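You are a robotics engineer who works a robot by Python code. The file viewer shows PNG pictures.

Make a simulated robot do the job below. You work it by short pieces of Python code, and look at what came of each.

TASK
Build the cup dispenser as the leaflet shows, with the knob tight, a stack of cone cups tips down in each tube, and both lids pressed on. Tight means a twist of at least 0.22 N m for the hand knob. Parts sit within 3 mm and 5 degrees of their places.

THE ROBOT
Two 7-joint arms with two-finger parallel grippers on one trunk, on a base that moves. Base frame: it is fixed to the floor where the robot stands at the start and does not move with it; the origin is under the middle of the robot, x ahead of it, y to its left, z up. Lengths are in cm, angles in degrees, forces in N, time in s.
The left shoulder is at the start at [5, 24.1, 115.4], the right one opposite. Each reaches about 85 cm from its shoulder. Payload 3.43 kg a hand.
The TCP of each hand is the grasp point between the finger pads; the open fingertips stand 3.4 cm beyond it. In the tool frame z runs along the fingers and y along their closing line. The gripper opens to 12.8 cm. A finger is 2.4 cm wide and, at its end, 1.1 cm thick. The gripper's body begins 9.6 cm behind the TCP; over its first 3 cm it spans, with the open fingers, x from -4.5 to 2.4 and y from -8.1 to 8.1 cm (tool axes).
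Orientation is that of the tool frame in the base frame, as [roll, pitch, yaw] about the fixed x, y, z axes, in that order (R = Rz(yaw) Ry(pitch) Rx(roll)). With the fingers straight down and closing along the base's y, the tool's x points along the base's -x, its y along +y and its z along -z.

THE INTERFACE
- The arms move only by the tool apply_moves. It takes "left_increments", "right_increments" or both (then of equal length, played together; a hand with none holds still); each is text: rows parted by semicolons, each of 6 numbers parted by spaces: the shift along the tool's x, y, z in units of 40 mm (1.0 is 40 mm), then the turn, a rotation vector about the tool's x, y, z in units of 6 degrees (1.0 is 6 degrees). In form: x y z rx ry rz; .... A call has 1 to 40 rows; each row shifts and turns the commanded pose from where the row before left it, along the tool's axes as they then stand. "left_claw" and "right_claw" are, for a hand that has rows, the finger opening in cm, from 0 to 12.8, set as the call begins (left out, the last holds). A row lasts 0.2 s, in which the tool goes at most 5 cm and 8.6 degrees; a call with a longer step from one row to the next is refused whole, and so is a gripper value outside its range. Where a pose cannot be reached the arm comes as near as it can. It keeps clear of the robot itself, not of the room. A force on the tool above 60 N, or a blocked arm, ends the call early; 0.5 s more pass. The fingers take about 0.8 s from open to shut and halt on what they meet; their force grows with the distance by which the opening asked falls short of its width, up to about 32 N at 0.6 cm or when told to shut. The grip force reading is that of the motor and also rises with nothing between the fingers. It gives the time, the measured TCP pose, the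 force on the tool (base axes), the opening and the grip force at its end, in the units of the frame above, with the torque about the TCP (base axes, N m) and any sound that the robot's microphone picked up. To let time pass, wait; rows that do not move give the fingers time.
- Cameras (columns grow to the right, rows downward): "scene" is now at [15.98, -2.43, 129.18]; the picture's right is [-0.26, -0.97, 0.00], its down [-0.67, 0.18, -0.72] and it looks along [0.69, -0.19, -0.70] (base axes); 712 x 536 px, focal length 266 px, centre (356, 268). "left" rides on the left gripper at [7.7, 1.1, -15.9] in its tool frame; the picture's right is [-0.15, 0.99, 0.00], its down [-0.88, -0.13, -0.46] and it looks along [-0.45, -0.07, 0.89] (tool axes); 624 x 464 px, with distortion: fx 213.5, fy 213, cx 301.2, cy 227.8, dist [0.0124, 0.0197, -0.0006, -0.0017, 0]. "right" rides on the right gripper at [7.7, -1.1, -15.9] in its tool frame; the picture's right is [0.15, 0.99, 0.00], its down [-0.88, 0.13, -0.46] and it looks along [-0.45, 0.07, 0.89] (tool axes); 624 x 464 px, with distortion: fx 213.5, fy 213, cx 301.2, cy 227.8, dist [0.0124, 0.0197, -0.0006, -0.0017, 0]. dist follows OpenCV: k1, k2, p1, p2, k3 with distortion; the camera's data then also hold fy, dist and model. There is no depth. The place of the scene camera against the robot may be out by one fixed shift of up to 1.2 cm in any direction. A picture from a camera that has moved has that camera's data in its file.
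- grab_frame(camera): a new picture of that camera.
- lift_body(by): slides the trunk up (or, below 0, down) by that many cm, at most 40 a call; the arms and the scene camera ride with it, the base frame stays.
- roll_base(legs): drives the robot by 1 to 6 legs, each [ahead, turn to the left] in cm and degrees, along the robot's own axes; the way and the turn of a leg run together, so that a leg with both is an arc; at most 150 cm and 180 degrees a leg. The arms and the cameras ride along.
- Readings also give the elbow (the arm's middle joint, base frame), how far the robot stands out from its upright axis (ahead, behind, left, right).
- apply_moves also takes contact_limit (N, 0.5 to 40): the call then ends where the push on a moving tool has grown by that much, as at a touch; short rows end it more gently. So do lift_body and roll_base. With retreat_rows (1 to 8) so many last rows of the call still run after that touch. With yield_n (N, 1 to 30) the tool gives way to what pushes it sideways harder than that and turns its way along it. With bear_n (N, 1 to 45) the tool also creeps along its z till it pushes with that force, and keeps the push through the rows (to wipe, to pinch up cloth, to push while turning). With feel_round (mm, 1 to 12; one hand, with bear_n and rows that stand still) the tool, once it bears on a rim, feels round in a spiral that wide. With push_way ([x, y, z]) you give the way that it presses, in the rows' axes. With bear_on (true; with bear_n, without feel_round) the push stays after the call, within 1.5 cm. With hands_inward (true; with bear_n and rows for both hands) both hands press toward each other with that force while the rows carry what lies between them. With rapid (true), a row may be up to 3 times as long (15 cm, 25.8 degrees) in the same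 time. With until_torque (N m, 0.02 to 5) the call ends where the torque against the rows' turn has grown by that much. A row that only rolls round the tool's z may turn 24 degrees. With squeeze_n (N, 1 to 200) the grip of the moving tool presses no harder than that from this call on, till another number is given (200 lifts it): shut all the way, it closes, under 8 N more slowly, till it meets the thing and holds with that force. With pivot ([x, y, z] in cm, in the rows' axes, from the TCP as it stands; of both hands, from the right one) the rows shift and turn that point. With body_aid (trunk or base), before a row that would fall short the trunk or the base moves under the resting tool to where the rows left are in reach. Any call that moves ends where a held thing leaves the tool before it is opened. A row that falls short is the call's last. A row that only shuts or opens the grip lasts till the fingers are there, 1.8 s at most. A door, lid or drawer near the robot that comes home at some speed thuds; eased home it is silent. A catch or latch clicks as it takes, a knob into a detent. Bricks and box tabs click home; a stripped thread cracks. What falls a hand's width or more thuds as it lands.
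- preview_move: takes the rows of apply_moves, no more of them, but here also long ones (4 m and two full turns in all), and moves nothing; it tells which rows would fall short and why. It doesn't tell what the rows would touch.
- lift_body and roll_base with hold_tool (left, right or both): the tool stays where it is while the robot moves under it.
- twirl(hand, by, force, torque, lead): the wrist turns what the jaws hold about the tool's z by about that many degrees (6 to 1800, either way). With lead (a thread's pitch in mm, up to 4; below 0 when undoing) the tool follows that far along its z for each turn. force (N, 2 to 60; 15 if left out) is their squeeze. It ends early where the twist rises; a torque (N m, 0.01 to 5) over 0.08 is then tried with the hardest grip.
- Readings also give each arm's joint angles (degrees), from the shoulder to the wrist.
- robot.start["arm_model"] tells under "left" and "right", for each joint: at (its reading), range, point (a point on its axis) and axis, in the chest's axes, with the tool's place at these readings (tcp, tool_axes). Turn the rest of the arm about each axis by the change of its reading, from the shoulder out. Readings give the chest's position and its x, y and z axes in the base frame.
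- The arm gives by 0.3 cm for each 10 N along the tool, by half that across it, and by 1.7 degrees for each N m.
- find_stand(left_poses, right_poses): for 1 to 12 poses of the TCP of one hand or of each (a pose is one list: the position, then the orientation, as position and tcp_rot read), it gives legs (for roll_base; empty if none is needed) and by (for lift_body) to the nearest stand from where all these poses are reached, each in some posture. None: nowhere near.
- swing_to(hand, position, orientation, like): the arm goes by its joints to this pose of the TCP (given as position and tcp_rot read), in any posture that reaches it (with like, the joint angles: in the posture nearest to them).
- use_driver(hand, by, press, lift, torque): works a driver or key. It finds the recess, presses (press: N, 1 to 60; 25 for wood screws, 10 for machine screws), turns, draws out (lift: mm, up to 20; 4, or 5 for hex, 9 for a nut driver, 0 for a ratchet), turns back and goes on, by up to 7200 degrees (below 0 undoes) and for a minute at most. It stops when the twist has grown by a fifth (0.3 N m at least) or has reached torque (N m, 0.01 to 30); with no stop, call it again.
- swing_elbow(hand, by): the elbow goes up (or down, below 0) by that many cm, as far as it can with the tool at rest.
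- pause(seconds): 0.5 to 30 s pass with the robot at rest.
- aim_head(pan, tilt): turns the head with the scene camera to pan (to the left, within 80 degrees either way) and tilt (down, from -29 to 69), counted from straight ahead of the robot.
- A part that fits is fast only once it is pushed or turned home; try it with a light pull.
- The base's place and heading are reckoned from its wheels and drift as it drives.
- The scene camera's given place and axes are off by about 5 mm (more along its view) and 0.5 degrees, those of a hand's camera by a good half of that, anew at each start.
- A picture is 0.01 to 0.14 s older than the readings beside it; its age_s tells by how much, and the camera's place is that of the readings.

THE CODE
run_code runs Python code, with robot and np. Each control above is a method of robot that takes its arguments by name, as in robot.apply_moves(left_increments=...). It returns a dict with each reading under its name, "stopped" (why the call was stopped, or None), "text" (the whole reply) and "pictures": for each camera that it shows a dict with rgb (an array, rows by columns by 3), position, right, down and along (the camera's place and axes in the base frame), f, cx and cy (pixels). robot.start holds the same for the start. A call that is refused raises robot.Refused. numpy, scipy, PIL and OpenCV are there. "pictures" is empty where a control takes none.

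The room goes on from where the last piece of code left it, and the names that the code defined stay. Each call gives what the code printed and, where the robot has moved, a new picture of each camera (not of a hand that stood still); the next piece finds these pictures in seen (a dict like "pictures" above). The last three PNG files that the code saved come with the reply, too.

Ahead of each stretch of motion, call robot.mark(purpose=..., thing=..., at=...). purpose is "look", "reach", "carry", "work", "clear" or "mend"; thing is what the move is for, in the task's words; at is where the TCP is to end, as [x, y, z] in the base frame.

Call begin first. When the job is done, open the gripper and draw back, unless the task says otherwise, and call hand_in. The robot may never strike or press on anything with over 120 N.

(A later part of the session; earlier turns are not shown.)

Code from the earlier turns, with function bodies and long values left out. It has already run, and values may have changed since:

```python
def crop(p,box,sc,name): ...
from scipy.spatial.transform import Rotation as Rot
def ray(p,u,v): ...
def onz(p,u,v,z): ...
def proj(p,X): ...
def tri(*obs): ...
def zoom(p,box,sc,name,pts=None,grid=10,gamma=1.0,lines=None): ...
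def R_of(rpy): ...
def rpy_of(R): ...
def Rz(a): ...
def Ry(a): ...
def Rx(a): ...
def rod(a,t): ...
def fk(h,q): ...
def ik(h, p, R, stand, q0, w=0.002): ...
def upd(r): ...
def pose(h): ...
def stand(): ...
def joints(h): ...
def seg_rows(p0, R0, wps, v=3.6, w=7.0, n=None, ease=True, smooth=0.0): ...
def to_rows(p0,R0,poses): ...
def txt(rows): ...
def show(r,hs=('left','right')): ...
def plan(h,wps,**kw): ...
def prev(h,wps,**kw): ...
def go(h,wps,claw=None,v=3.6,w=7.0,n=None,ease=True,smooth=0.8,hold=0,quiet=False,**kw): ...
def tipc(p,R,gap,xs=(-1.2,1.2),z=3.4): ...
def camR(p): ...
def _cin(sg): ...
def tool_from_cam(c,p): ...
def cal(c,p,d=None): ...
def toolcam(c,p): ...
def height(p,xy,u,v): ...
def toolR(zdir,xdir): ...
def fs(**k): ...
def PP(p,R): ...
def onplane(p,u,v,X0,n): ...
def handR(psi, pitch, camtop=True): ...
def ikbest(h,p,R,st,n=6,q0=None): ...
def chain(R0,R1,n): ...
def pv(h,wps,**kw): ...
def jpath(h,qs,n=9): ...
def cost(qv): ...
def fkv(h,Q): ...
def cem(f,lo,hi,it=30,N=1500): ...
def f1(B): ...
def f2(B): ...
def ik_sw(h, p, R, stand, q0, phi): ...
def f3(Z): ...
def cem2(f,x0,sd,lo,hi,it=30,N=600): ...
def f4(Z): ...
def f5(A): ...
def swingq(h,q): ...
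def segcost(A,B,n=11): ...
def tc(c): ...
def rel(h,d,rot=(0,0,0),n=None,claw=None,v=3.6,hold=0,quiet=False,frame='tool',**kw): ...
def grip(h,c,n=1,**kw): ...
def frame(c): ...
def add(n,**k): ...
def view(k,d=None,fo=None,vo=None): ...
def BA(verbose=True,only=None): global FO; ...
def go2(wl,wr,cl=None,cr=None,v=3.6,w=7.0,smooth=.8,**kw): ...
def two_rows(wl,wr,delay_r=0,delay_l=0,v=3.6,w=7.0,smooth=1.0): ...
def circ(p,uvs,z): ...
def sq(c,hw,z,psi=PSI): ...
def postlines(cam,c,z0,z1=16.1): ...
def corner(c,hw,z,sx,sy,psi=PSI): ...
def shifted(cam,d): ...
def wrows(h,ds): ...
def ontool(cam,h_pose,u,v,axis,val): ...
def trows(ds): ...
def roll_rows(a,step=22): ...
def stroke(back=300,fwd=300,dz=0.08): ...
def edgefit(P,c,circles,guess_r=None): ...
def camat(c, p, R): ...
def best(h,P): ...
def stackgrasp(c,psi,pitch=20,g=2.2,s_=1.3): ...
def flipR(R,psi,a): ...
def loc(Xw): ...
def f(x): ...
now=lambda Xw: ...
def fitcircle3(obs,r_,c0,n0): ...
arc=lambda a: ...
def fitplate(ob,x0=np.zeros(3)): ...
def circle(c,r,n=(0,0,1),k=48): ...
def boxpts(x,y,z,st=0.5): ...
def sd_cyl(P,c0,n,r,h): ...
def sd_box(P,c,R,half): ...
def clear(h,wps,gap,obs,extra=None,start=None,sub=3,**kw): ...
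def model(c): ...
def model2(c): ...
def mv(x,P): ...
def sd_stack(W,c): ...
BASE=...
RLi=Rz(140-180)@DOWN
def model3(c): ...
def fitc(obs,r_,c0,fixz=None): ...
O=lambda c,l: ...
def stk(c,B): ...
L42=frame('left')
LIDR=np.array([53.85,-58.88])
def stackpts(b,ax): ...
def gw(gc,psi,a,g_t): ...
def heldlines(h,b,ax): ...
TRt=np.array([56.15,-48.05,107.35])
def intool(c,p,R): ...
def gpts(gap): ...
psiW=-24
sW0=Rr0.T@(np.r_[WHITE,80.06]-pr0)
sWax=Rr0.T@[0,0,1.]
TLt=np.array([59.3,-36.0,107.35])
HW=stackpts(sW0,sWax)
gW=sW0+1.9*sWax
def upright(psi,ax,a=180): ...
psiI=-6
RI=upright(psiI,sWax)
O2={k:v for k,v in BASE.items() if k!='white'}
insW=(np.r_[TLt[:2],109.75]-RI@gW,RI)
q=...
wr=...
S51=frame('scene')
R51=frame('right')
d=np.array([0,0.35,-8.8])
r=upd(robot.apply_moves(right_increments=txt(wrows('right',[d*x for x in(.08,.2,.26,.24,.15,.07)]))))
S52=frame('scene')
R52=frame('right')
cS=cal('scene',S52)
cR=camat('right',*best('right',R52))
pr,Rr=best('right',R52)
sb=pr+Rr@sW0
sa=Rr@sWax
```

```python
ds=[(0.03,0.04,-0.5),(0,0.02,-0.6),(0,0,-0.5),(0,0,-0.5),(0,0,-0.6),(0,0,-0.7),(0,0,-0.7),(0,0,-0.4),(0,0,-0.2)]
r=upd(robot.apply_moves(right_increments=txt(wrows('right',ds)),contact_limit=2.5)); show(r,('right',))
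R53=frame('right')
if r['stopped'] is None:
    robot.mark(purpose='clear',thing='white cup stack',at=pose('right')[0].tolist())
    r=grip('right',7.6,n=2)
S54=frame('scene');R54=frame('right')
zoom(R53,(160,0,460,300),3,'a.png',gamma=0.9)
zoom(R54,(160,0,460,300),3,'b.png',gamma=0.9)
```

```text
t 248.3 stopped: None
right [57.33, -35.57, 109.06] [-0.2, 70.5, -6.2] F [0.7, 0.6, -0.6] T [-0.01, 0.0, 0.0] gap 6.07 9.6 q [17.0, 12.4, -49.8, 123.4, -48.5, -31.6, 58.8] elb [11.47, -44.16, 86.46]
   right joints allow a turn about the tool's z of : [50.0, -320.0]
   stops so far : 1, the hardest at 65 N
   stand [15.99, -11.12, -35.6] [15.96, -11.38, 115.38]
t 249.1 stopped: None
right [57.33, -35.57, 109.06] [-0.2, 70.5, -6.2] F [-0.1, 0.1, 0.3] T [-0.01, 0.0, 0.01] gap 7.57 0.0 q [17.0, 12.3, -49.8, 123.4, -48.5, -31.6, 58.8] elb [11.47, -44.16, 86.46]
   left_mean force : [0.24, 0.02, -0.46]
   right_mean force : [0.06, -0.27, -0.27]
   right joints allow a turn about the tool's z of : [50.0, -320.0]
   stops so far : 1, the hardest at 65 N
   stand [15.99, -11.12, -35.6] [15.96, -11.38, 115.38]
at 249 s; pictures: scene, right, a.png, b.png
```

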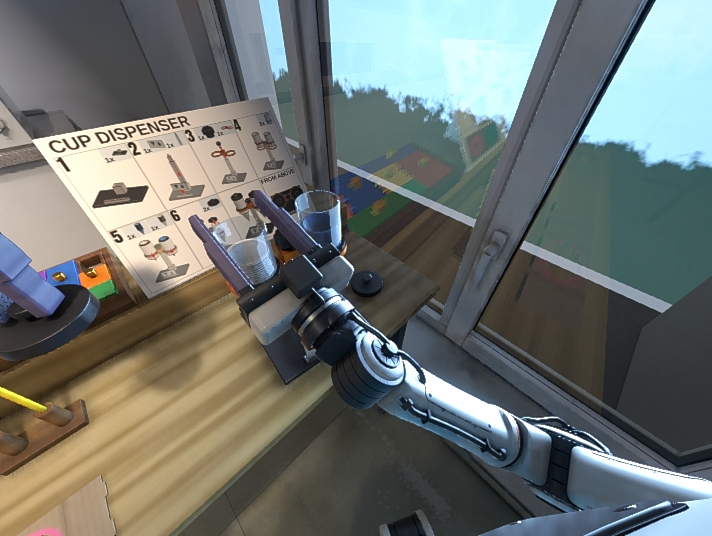

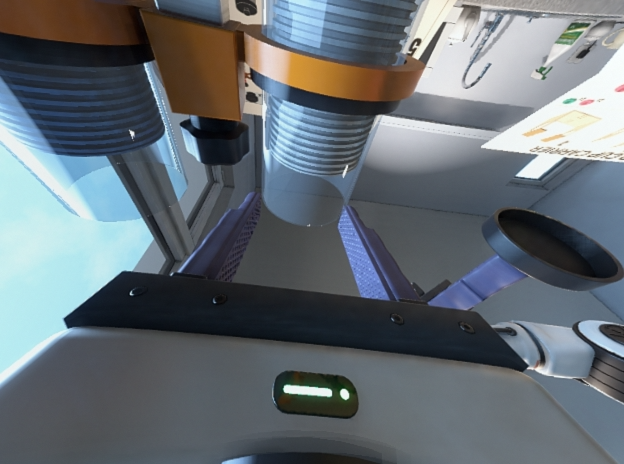

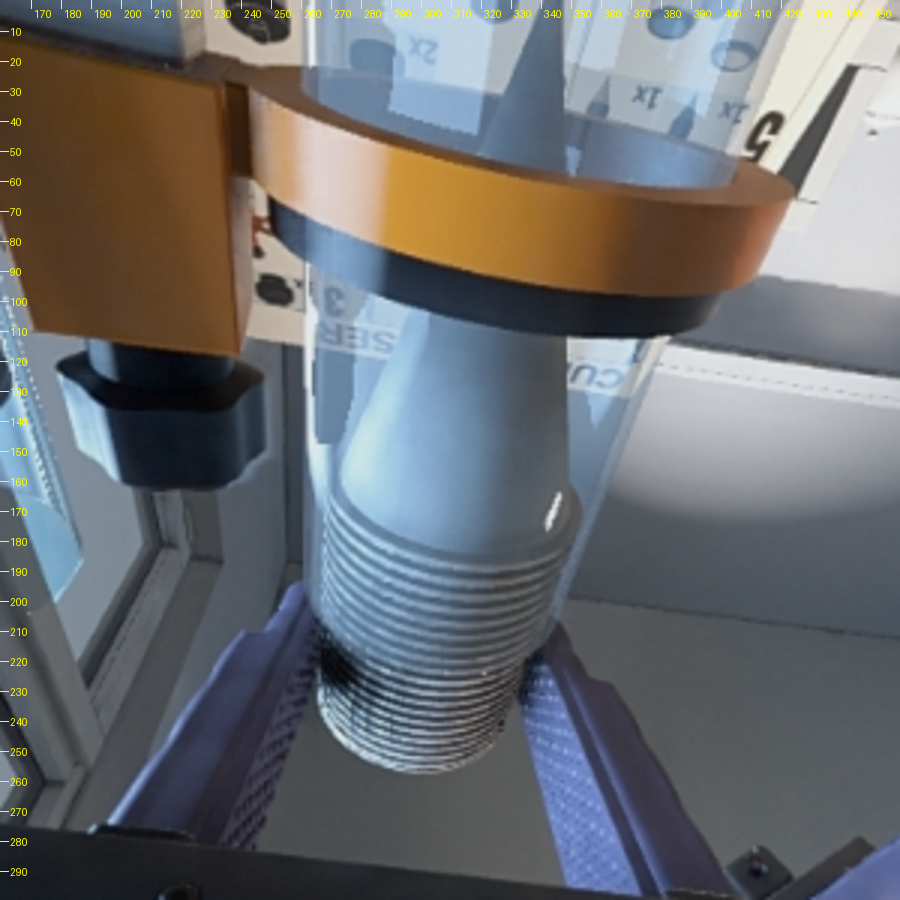

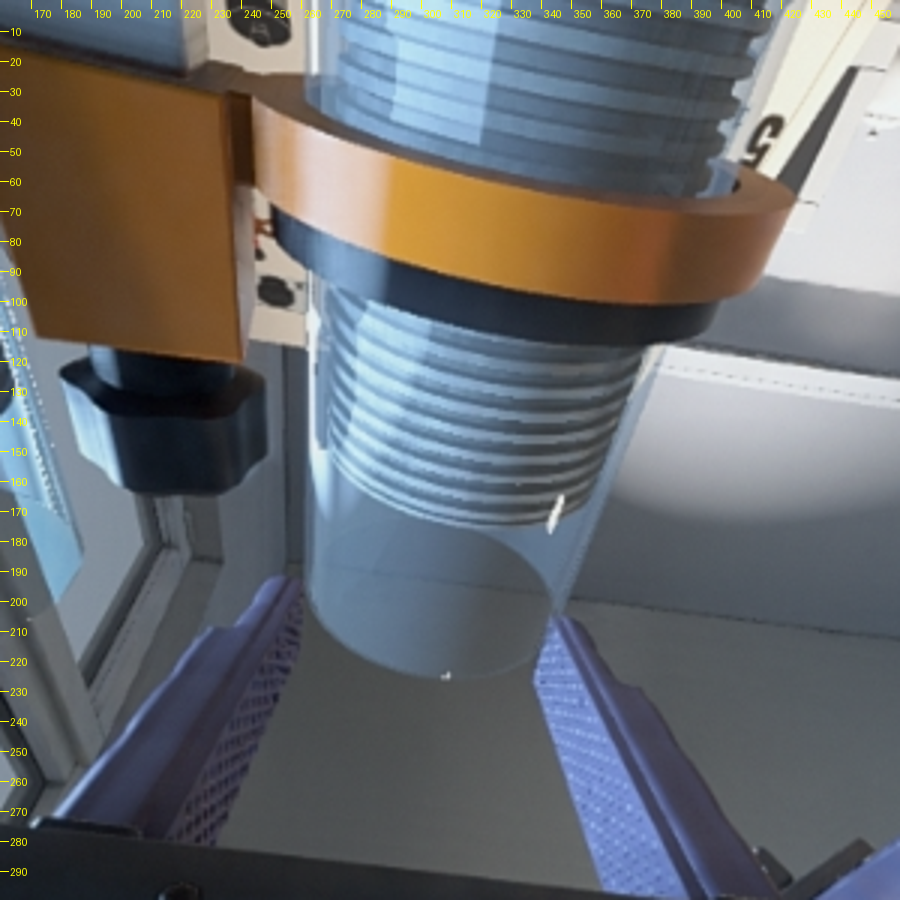

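```python
zoom(R54,(470,190,624,310),8,'a.png',gamma=0.55)
L54=frame('left'); zoom(L54,(240,150,370,270),8,'b.png',gamma=0.7)
BASE.pop('white',None); TLt=np.array([59.35,-35.95,107.35])
BASE['coneL']=lambda W:sd_cyl(W,np.r_[TLt[:2],87.3],(0,0,1),3.0,8.2)
BASE['lidR']=lambda W:np.minimum(sd_cyl(W,np.r_[LIDR,80],(0,0,1),3.9,1.25),sd_cyl(W,np.r_[LIDR,80],(0,0,1),1.25,2.9))
def HR(psi,p,roll): return handR(psi,p)@Rz(roll)
print(np.degrees(Rot.from_matrix(HR(-6,-20,180).T@pose('right')[1]).magnitude()))
psiL=-18; RgL=handR(psiL,60); dL=Rz(psiL)@[1,0,0]
# finger's low tip corner 0.2 over the lid top, 0.45 behind the knob's axis
pgL=np.r_[LIDR,81.15+0.2]-0.45*dL-RgL@[-1.2,0,3.4]; preL=pgL+[0,0,3.5]-0.8*dL; print(pgL, RgL.T@(np.r_[LIDR,82.5]-pgL))
p0,R0=pose('right')
wr=[(p0+[-1.8,0.1,4.6],R0),(np.array([50.5,-42.5,116]),HR(-10,-6,153)),(np.array([48.5,-53,112.5]),HR(-14,15,105)),(np.array([48.5,-59,103]),HR(-17,38,52)),(np.array([50.5,-58.6,93]),HR(psiL,57,6)),(preL,RgL)]
print(clear('right',wr,7.6,BASE,smooth=1.0,w=7.8))
print('grasp',clear('right',[(pgL,RgL)],4.4,BASE,start=(preL,RgL),smooth=0))
upL=[(pgL+[-1.0,0,8],RgL),(np.array([50.5,-58.5,108]),RgL),(np.array([52,-55,114]),RgL),(pgL+np.r_[TRt[:2]-LIDR,107.35-80.06+1.5],RgL),(pgL+np.r_[TRt[:2]-LIDR,107.35-80.06-1.0],RgL)]
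rows=plan('right',wr+[(pgL,RgL)]+upL,n=40); print(robot.preview_move(right_increments=txt(rows))['text'])
print(pv('right',wr,smooth=1.0,w=7.8))
pl0,Rl0=pose('left'); wl=[(np.array([60,-24,114.6]),RLi),(np.r_[TLt[:2],113.8],RLi)]
print(pv('left',wl+[(np.r_[TLt[:2],110.5],RLi)]))
```

```text
0.5046832348414315
[ 52.79 -58.54  84.89] [-0.24 -0.    2.63]
(29, [((-0.25, 29), ('body', 'ringR')), ((0.72, 1), ('f-', 'tubeL')), ((0.83, 29), ('body', 'tubeR')), ((0.94, 1), ('f+', 'tubeL')), ((1.17, 11), ('f+', 'tubeR')), ((1.27, 27), ('f-', 'ringR')), ((1.86, 29), ('f-', 'coneR')), ((1.97, 29), ('f-', 'tubeR')), ((2.83, 29), ('body', 'coneR'))])
grasp (1, [((-0.25, 1), ('body', 'ringR')), ((0.1, 1), ('f+', 'lidR')), ((0.1, 1), ('f-', 'lidR')), ((0.44, 1), ('body', 'tubeR')), ((0.76, 1), ('body', 'coneR')), ((1.29, 1), ('f+', 'table')), ((1.29, 1), ('f-', 'table')), ((2.76, 1), ('f-', 'ringR'))])
right hand would fall short: row 6, 7 (row 6: joint 4 at its end (1 is at the shoulder); short by 1.2 cm and 4.0 degrees; another posture of the arm reaches the last pose; with body_aid the robot looks for a place from which the rows are in reach)
(29, 'right hand would fall short: row 6, 7 (row 6: joint 4 at its end (1 is at the shoulder); short by 0.6 cm and 2.0 degrees; another posture of the arm reaches the last pose; with body_aid the robot looks for a place from which the rows are in reach)')
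(9, 'every row is in reach')
at 249 s; pictures: scene, a.png, b.png
```

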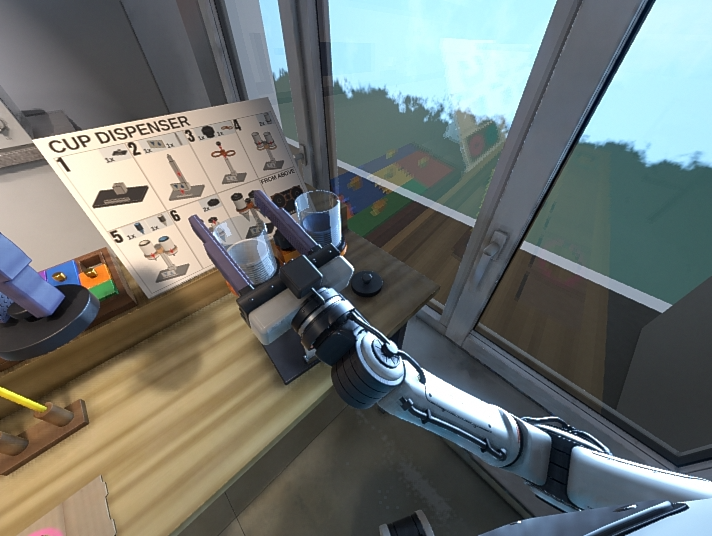

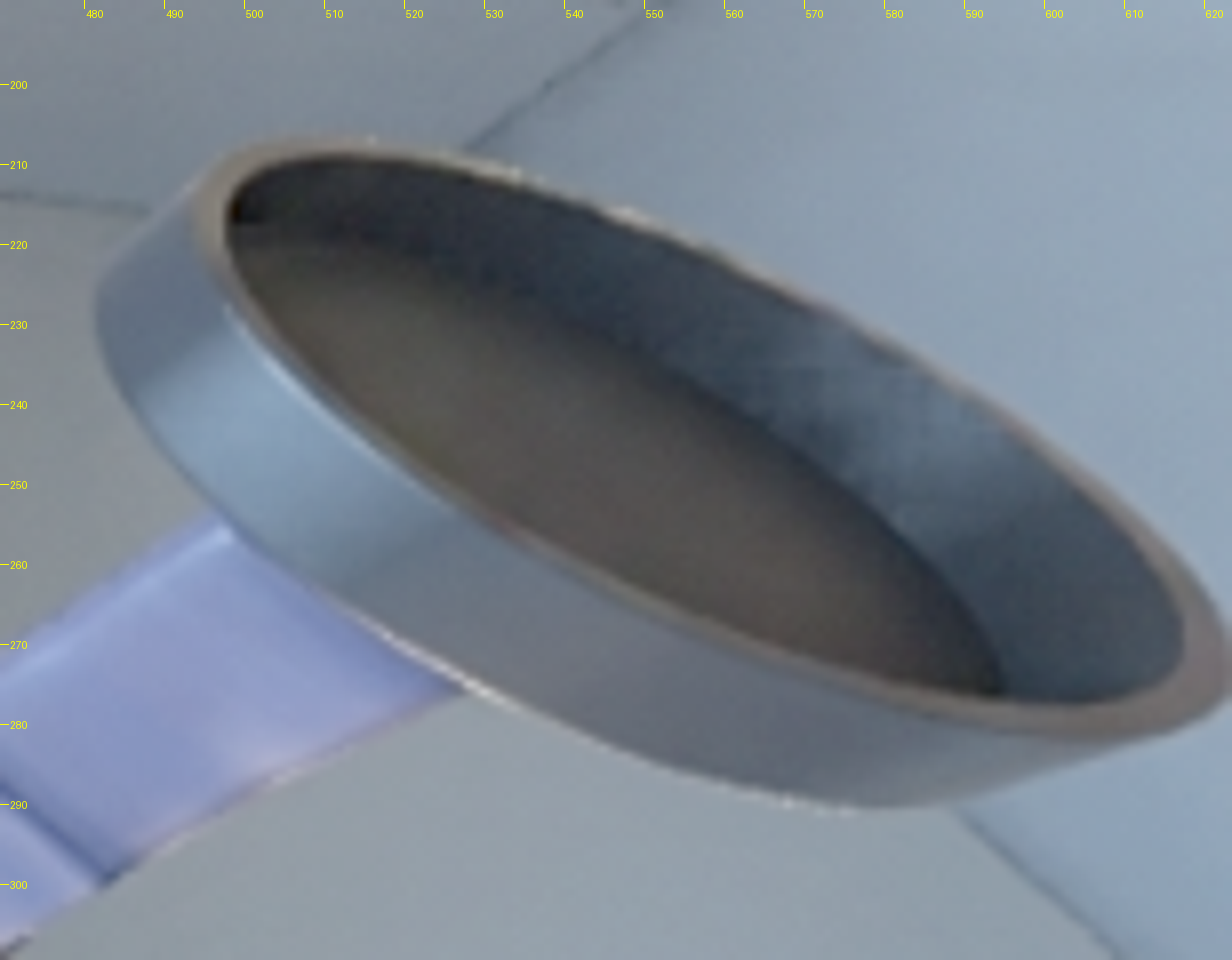

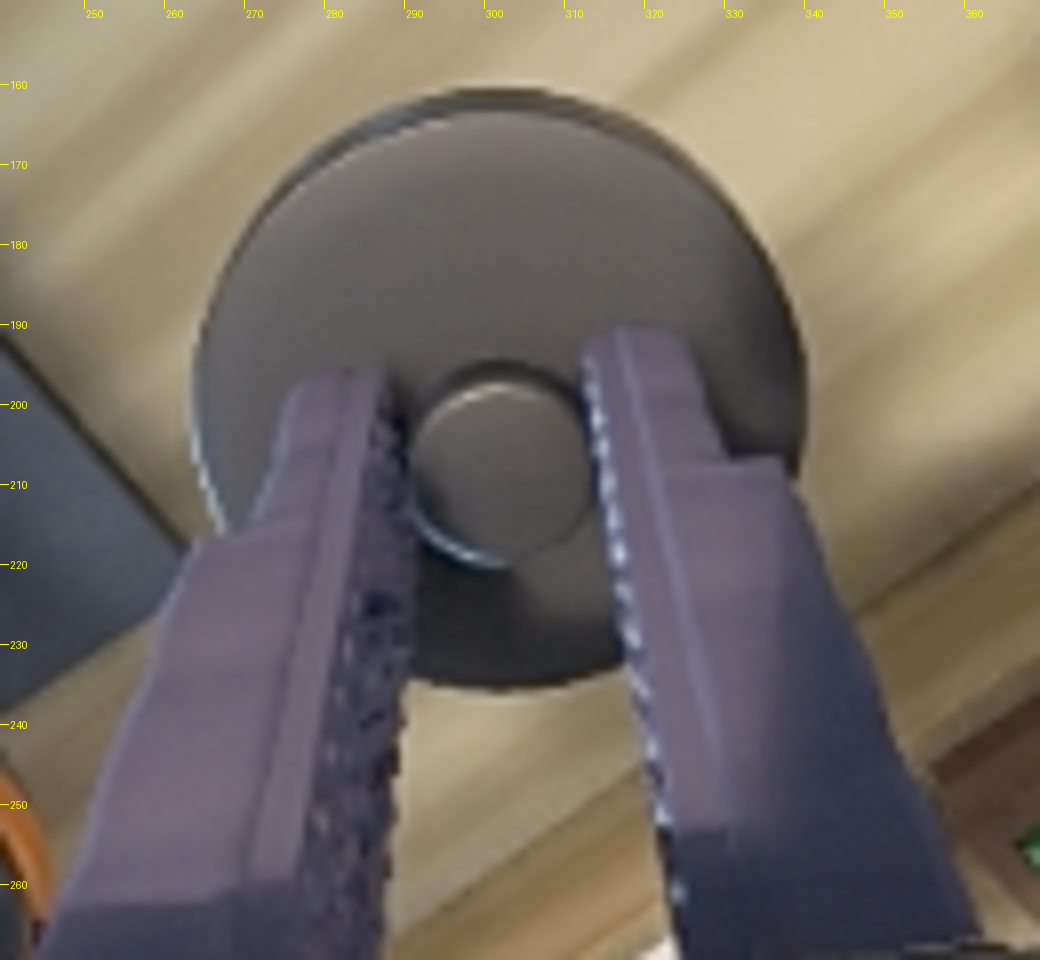

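```python
def lidgrasp(psi,pitch):
    R=handR(psi,pitch); d=Rz(psi)@[1,0,0]
    return np.r_[LIDR,81.15+0.2]-0.3*d-R@[-1.2,0,3.4],R,d
for psiL,pit in[(5,55),(0,50),(8,60)]:
    pgL,RgL,dL=lidgrasp(psiL,pit); preL=pgL+[0,0,3.5]-0.8*dL; print(psiL,pit,pgL,RgL.T@(np.r_[LIDR,82.5]-pgL))
    wr=[(p0+[-1.2,0.1,4.8],R0),(np.array([55,-42.5,118]),HR(-8,-8,155)),(np.array([53,-53,117]),HR(-8,12,108)),(np.array([50.5,-60,107]),HR(-4,33,55)),(np.array([50.3,-59.8,94]),HR(psiL,pit-3,6)),(preL,RgL)]
    print(clear('right',wr,7.6,BASE,smooth=1.0,w=7.8))
    print('grasp',clear('right',[(pgL,RgL)],4.4,BASE,start=(preL,RgL),smooth=0))
    Rtop=handR(-12,pit); lid_t=RgL.T@(np.r_[LIDR,80.06]-pgL)
    upL=[(pgL+[-1.0,-.5,8],RgL),(np.array([50.5,-59,108]),RgL),(np.array([52,-55,114]),handR(-4,pit)),(np.r_[TRt[:2],109]-Rtop@lid_t,Rtop),(np.r_[TRt[:2],106]-Rtop@lid_t,Rtop)]
    rows=to_rows(p0,R0,seg_rows(p0,R0,wr+[(pgL,RgL)]+upL,n=40,ease=False)); print(robot.preview_move(right_increments=txt(rows))['text'])
    q=np.array(joints('right'),float)
    for p_,R_ in wr+[(pgL,RgL)]+upL:
        q,e,pts=ik('right',p_,R_,(15.99,-11.3,-35.6,115.3),q); print('   ',q.round(0),round(e,2),pts[3].round(0),pts[5].round(0))
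```

```text
5 55 [ 52.59 -58.99  84.82] [-0.29 -0.    2.63]
(31, [((0.72, 1), ('f-', 'tubeL')), ((0.94, 1), ('f+', 'tubeL')), ((2.43, 25), ('f-', 'ringR')), ((2.53, 15), ('f+', 'tubeR'))])
grasp (1, [((0.1, 1), ('f+', 'lidR')), ((0.1, 1), ('f-', 'lidR')), ((1.29, 1), ('f+', 'table')), ((1.29, 1), ('f-', 'table'))])
every row is in reach
    [ 25.  14. -51. 130. -37. -42.  52.] 0.0 [ 14. -47.  88.] [ 34. -33. 106.]
    [ 48.  30. -50. 136.  -6. -62.  29.] 0.0 [ 15. -58.  98.] [ 32. -39. 115.]
    [ 70.  55. -52. 129.  39. -56. -21.] 0.0 [  7. -64. 110.] [ 30. -50. 122.]
    [  72.   64.  -60.  117.   68.  -53. -101.] 0.0 [  2. -64. 112.] [ 31. -59. 120.]
    [  71.   57.  -70.  105.   77.  -58. -168.] 0.0 [  6. -64. 110.] [ 36. -61. 113.]
    [  82.   52.  -93.  100.   78.  -47. -170.] 0.01 [  9. -65. 112.] [ 38. -60. 108.]
    [  79.   50.  -95.   96.   75.  -43. -170.] 0.0 [ 10. -64. 111.] [ 39. -60. 104.]
    [ 101.   52. -111.  101.   89.  -42. -170.] 0.07 [  9. -65. 119.] [ 38. -61. 112.]
    [  94.   52.  -74.  101.   90.  -74. -170.] 0.43 [  9. -65. 117.] [ 37. -60. 127.]
    [ 103.   44.  -74.  100.   89.  -82. -154.] 0.0 [ 13. -64. 121.] [ 38. -54. 133.]
    [ 106.   33.  -77.  102.   82.  -85. -132.] 0.0 [ 18. -61. 123.] [ 42. -45. 133.]
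    [ 103.   34.  -78.  105.   79.  -82. -131.] 0.0 [ 18. -62. 122.] [ 42. -45. 130.]
0 50 [ 52.28 -58.88  84.73] [-0.23  0.    2.71]
(30, [((0.72, 1), ('f-', 'tubeL')), ((0.94, 1), ('f+', 'tubeL')), ((2.48, 25), ('f-', 'ringR')), ((2.55, 15), ('f+', 'tubeR'))])
grasp (1, [((0.1, 1), ('f+', 'lidR')), ((0.1, 1), ('f-', 'lidR')), ((1.29, 1), ('f+', 'table')), ((1.29, 1), ('f-', 'table'))])
every row is in reach
    [ 25.  14. -51. 130. -37. -42.  52.] 0.0 [ 14. -47.  88.] [ 34. -33. 106.]
    [ 48.  30. -50. 136.  -6. -62.  29.] 0.0 [ 15. -58.  98.] [ 32. -39. 115.]
    [ 70.  55. -52. 129.  39. -56. -21.] 0.0 [  7. -64. 110.] [ 30. -50. 122.]
    [  72.   64.  -60.  117.   68.  -53. -101.] 0.0 [  2. -64. 112.] [ 31. -59. 120.]
    [  70.   59.  -73.  109.   70.  -51. -158.] 0.0 [  5. -64. 110.] [ 34. -60. 111.]
    [  67.   55.  -77.  105.   64.  -49. -162.] 0.0 [  7. -64. 108.] [ 36. -59. 106.]
    [  64.   52.  -78.  101.   61.  -45. -162.] 0.0 [  8. -64. 106.] [ 37. -59. 103.]
    [  71.   56.  -74.  106.   69.  -54. -164.] 0.0 [  6. -64. 110.] [ 36. -59. 111.]
    [  87.   54.  -66.  106.   84.  -72. -164.] 0.0 [  8. -65. 115.] [ 35. -59. 126.]
    [  96.   46.  -66.  105.   83.  -81. -152.] 0.0 [ 12. -64. 118.] [ 37. -54. 132.]
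    [  99.   34.  -70.  108.   74.  -86. -130.] 0.0 [ 18. -62. 120.] [ 40. -45. 132.]
    [  96.   35.  -72.  111.   71.  -84. -129.] 0.0 [ 18. -62. 119.] [ 40. -45. 129.]
8 60 [ 52.9  -59.01  84.89] [-0.37 -0.    2.55]
(31, [((0.72, 1), ('f-', 'tubeL')), ((0.94, 1), ('f+', 'tubeL')), ((2.41, 25), ('f-', 'ringR')), ((2.53, 15), ('f+', 'tubeR'))])
grasp (1, [((0.1, 1), ('f+', 'lidR')), ((0.1, 1), ('f-', 'lidR')), ((1.29, 1), ('f+', 'table')), ((1.29, 1), ('f-', 'table'))])
right hand would fall short: row 28, 29, 31, 32 (row 28: joint 7 at its end (1 is at the shoulder); short by 0.7 cm and 1.0 degrees; another posture of the arm reaches the last pose; with body_aid the robot looks for a place from which the rows are in reach)
    [ 25.  14. -51. 130. -37. -42.  52.] 0.0 [ 14. -47.  88.] [ 34. -33. 106.]
    [ 48.  30. -50. 136.  -6. -62.  29.] 0.0 [ 15. -58.  98.] [ 32. -39. 115.]
    [ 70.  55. -52. 129.  39. -56. -21.] 0.0 [  7. -64. 110.] [ 30. -50. 122.]
    [  72.   64.  -60.  117.   68.  -53. -101.] 0.0 [  2. -64. 112.] [ 31. -59. 120.]
    [  95.   55.  -99.  101.   89.  -52. -170.] 0.22 [  8. -65. 117.] [ 38. -61. 114.]
    [ 102.   45. -119.   97.   90.  -39. -170.] 0.76 [ 12. -64. 119.] [ 40. -60. 109.]
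    [ 100.   42. -124.   94.   90.  -33. -170.] 0.63 [ 14. -64. 119.] [ 41. -60. 105.]
    [ 103.   48. -111.   99.   90.  -48. -170.] 1.11 [ 11. -64. 120.] [ 40. -60. 113.]
    [  95.   49.  -73.   98.   90.  -81. -170.] 1.46 [ 11. -64. 118.] [ 38. -59. 128.]
    [ 103.   41.  -72.   95.   90.  -88. -155.] 0.0 [ 15. -63. 121.] [ 40. -54. 134.]
    [ 106.   29.  -75.   96.   85.  -89. -136.] 0.0 [ 20. -60. 123.] [ 44. -45. 134.]
    [ 103.   31.  -77.   99.   83.  -87. -134.] 0.0 [ 20. -61. 122.] [ 44. -45. 131.]
at 249 s; pictures: scene
```

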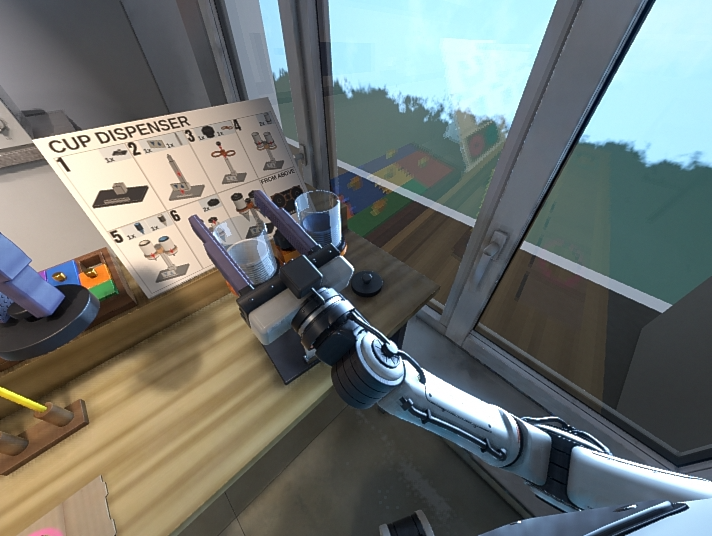

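```python
psiL,pit=-4,50
pgL,RgL,dL=lidgrasp(psiL,pit); preL=pgL+[0,0,3.5]-0.8*dL
wr=[(p0+[-1.2,0.1,4.9],R0),(np.array([55,-42.5,118]),HR(-8,-8,155)),(np.array([53,-53,117]),HR(-8,12,108)),(np.array([50.3,-60.3,107]),HR(-6,31,55)),(np.array([50.0,-59.8,94]),HR(psiL,pit-3,6)),(preL,RgL)]
print(clear('right',wr,7.6,BASE,smooth=1.0,w=7.8))
print('grasp',clear('right',[(pgL,RgL)],4.4,BASE,start=(preL,RgL),smooth=0))
t=pv('right',wr,smooth=1.0,w=7.8); print(t)
wl=[(np.array([60,-24,114.6]),RLi),(np.r_[TLt[:2],113.9],RLi)]
a=plan('left',wl,v=2.6,smooth=1.0); b=plan('right',wr,smooth=1.0,w=7.8); a=[np.zeros(6)]*(len(b)-len(a))+a; print(len(a))
assert 'every row' in t[1]
robot.mark(purpose='reach',thing='right lid (left hand carries the left lid to its tube)',at=pgL.tolist())
r=upd(robot.apply_moves(left_increments=txt(a),right_increments=txt(b))); show(r)
S55=frame('scene');R55=frame('right');L55=frame('left')
cS=cal('scene',S55); cR=camat('right',*best('right',R55)); cL=camat('left',*best('left',L55))
zoom(S55,(180,150,400,330),5.5,'a.png',gamma=0.7)
zoom(L55,(220,130,380,280),7,'b.png',gamma=0.7)
zoom(R55,(220,150,380,290),7,'c.png',gamma=0.5,lines=[proj(cR,circle(np.r_[LIDR,81.15],3.83)),proj(cR,circle(np.r_[LIDR,82.85],1.2))])
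```

```text
(30, [((0.72, 1), ('f-', 'tubeL')), ((0.94, 1), ('f+', 'tubeL')), ((2.62, 15), ('f+', 'tubeR')), ((2.75, 25), ('f-', 'ringR')), ((2.85, 30), ('f-', 'coneR'))])
grasp (1, [((0.1, 1), ('f+', 'lidR')), ((0.1, 1), ('f-', 'lidR')), ((1.29, 1), ('f+', 'table')), ((1.29, 1), ('f-', 'table'))])
(30, 'every row is in reach')
30
t 255.6 stopped: None
left [59.58, -35.8, 113.84] [180.0, 0.0, 140.0] F [-0.3, -0.1, 0.0] T [0.02, -0.04, -0.02] gap 2.3 9.4 q [117.4, 12.1, -91.7, 66.4, -66.6, 104.1, -127.7] elb [58.88, -7.04, 129.1]
right [51.68, -58.59, 88.24] [-179.9, -40.3, -3.9] F [0.5, 0.1, -0.3] T [0.01, 0.0, 0.01] gap 7.57 0.2 q [78.9, 54.5, -92.6, 106.8, 60.5, -44.3, -148.7] elb [7.73, -64.96, 111.59]
   left joints allow a turn about the tool's z of : [40.0, -320.0]
   right joints allow a turn about the tool's z of : [360.0, -60.0]
   stops so far : 1, the hardest at 65 N
   stand [15.99, -11.12, -35.6] [15.96, -11.38, 115.38]
at 256 s; pictures: scene, right, left, a.png, b.png, c.png
```

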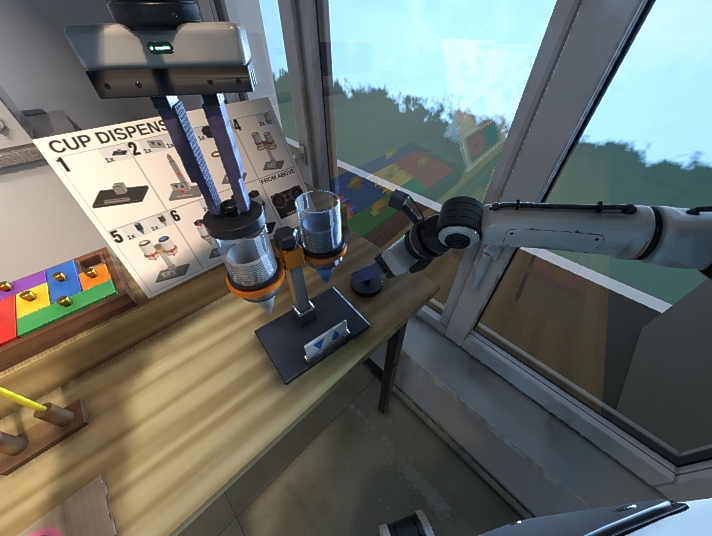

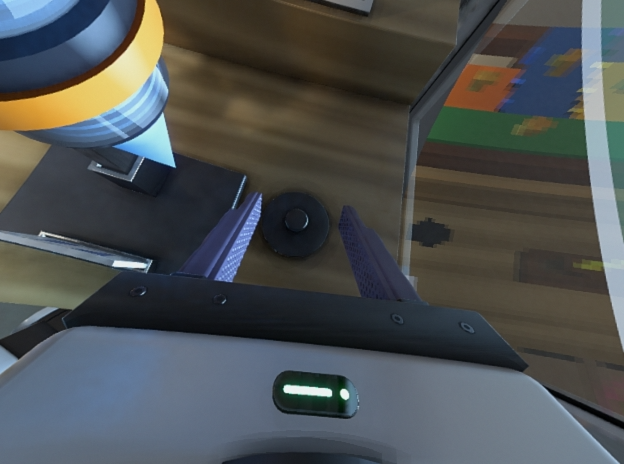

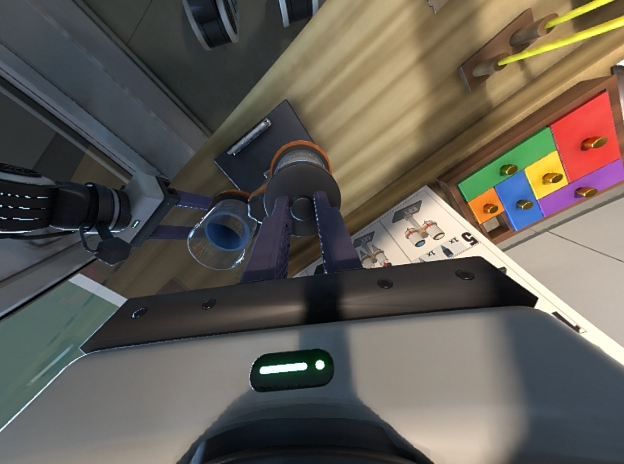

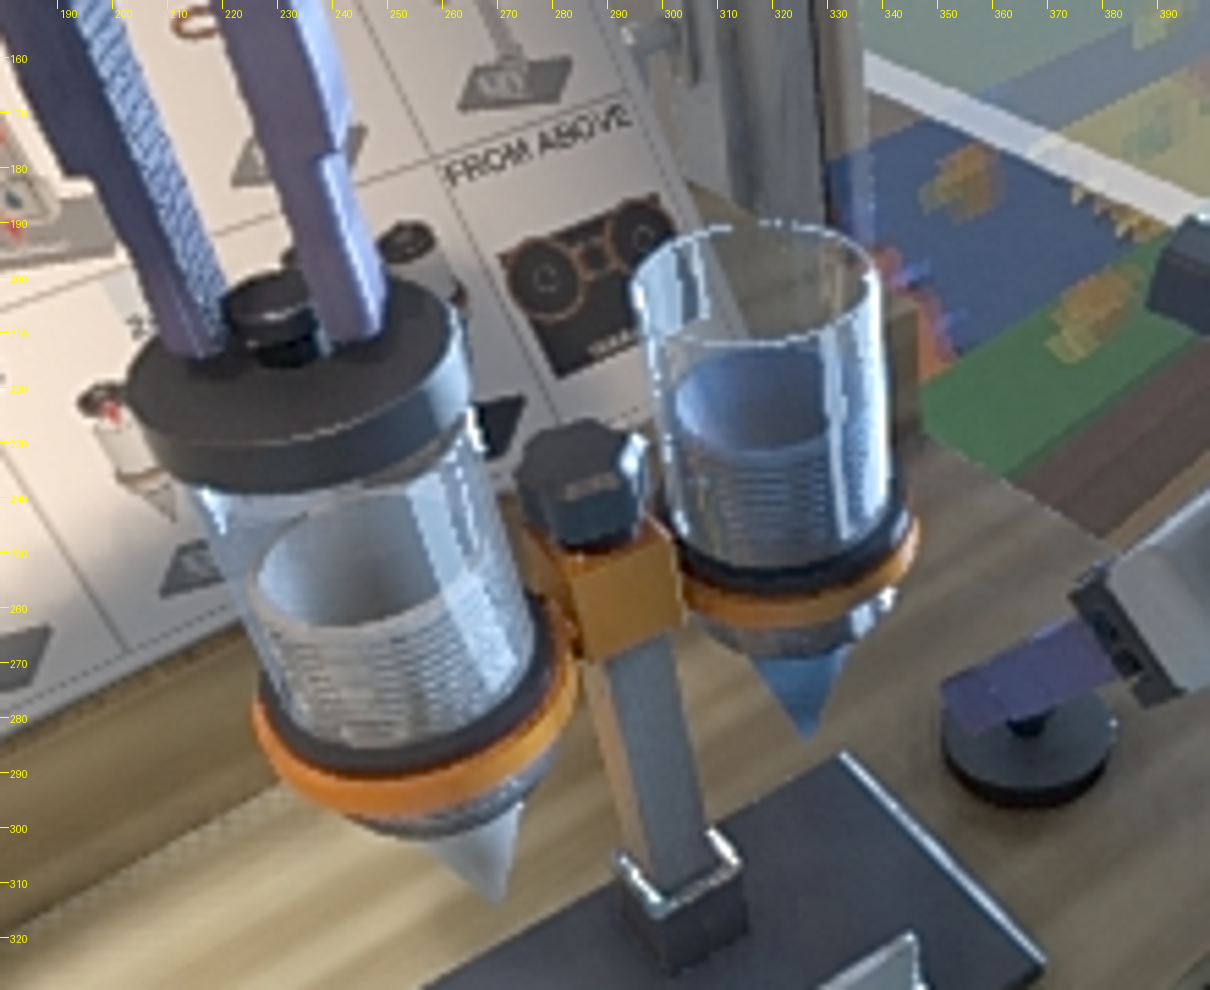

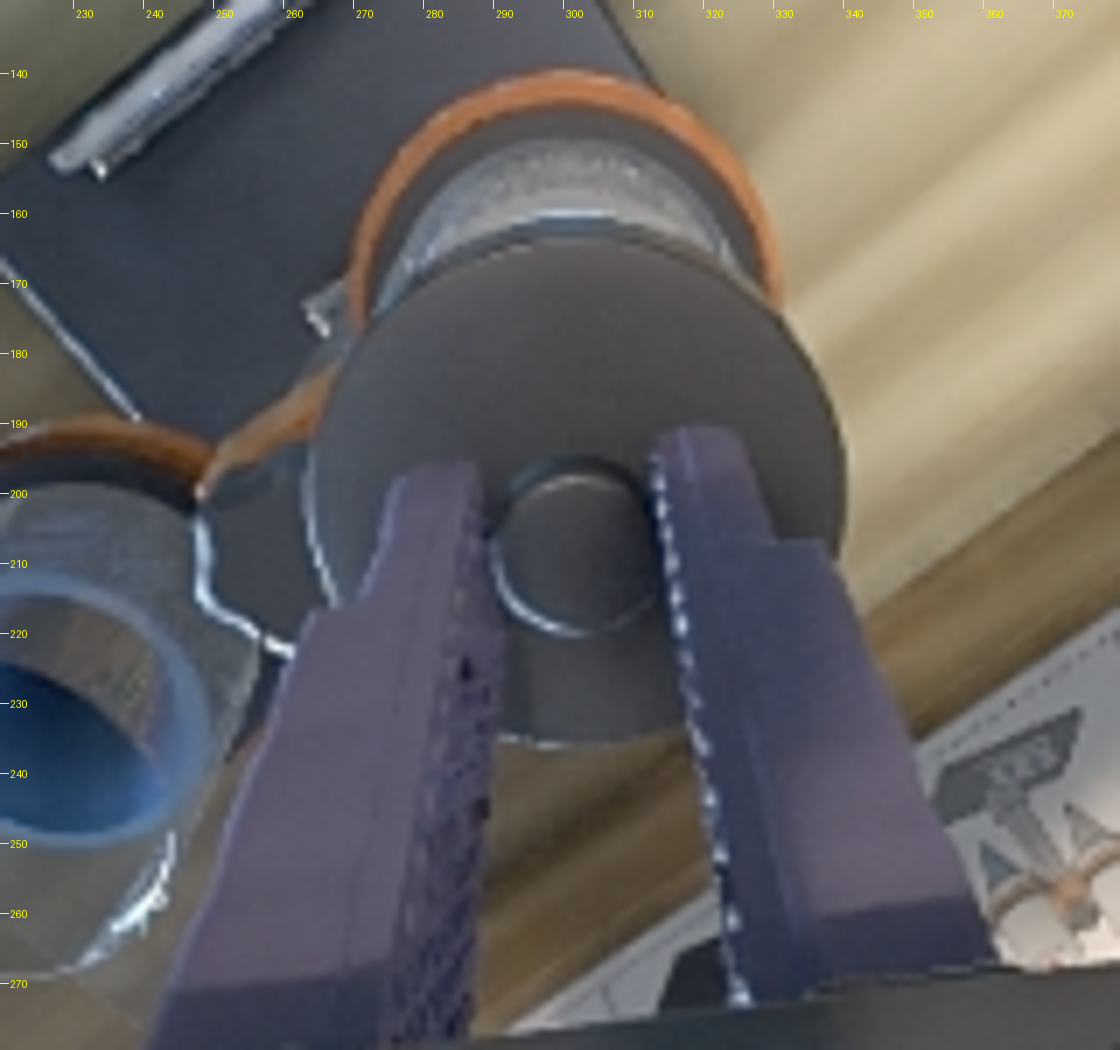

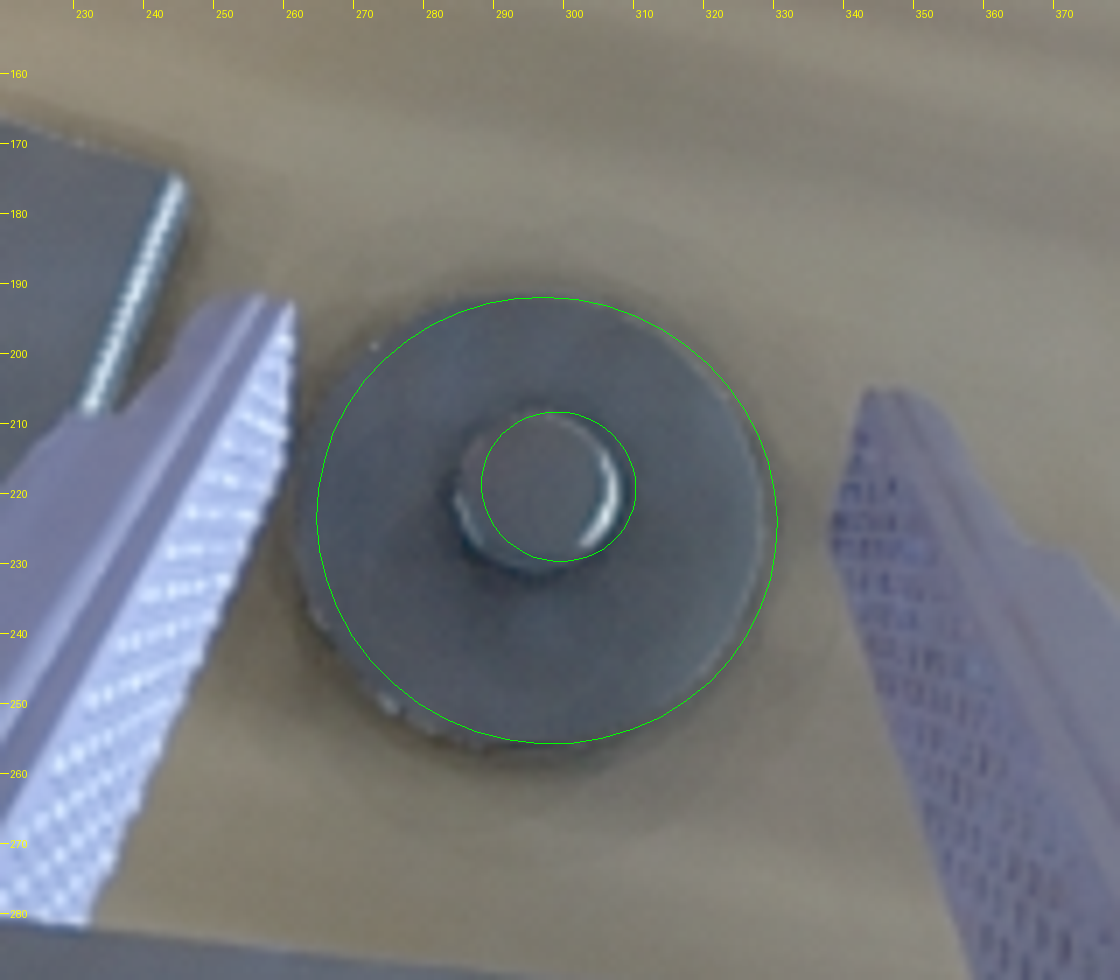

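```python
zoom(L55,(255,130,350,245),11,'a.png',gamma=0.7,grid=5)
zoom(L42,(255,130,350,245),11,'b.png',gamma=0.9,grid=5)
zoom(S55,(195,190,295,305),11,'c.png',gamma=0.7,grid=5)
print(best('left',L55)[0],best('right',R55)[0],tool_from_cam('left',L42)[0])
```

```text
[ 59.59 -35.88 113.87] [ 51.71 -58.62  88.33] [ 59.23 -36.07 113.95]
at 256 s; pictures: a.png, b.png, c.png
```

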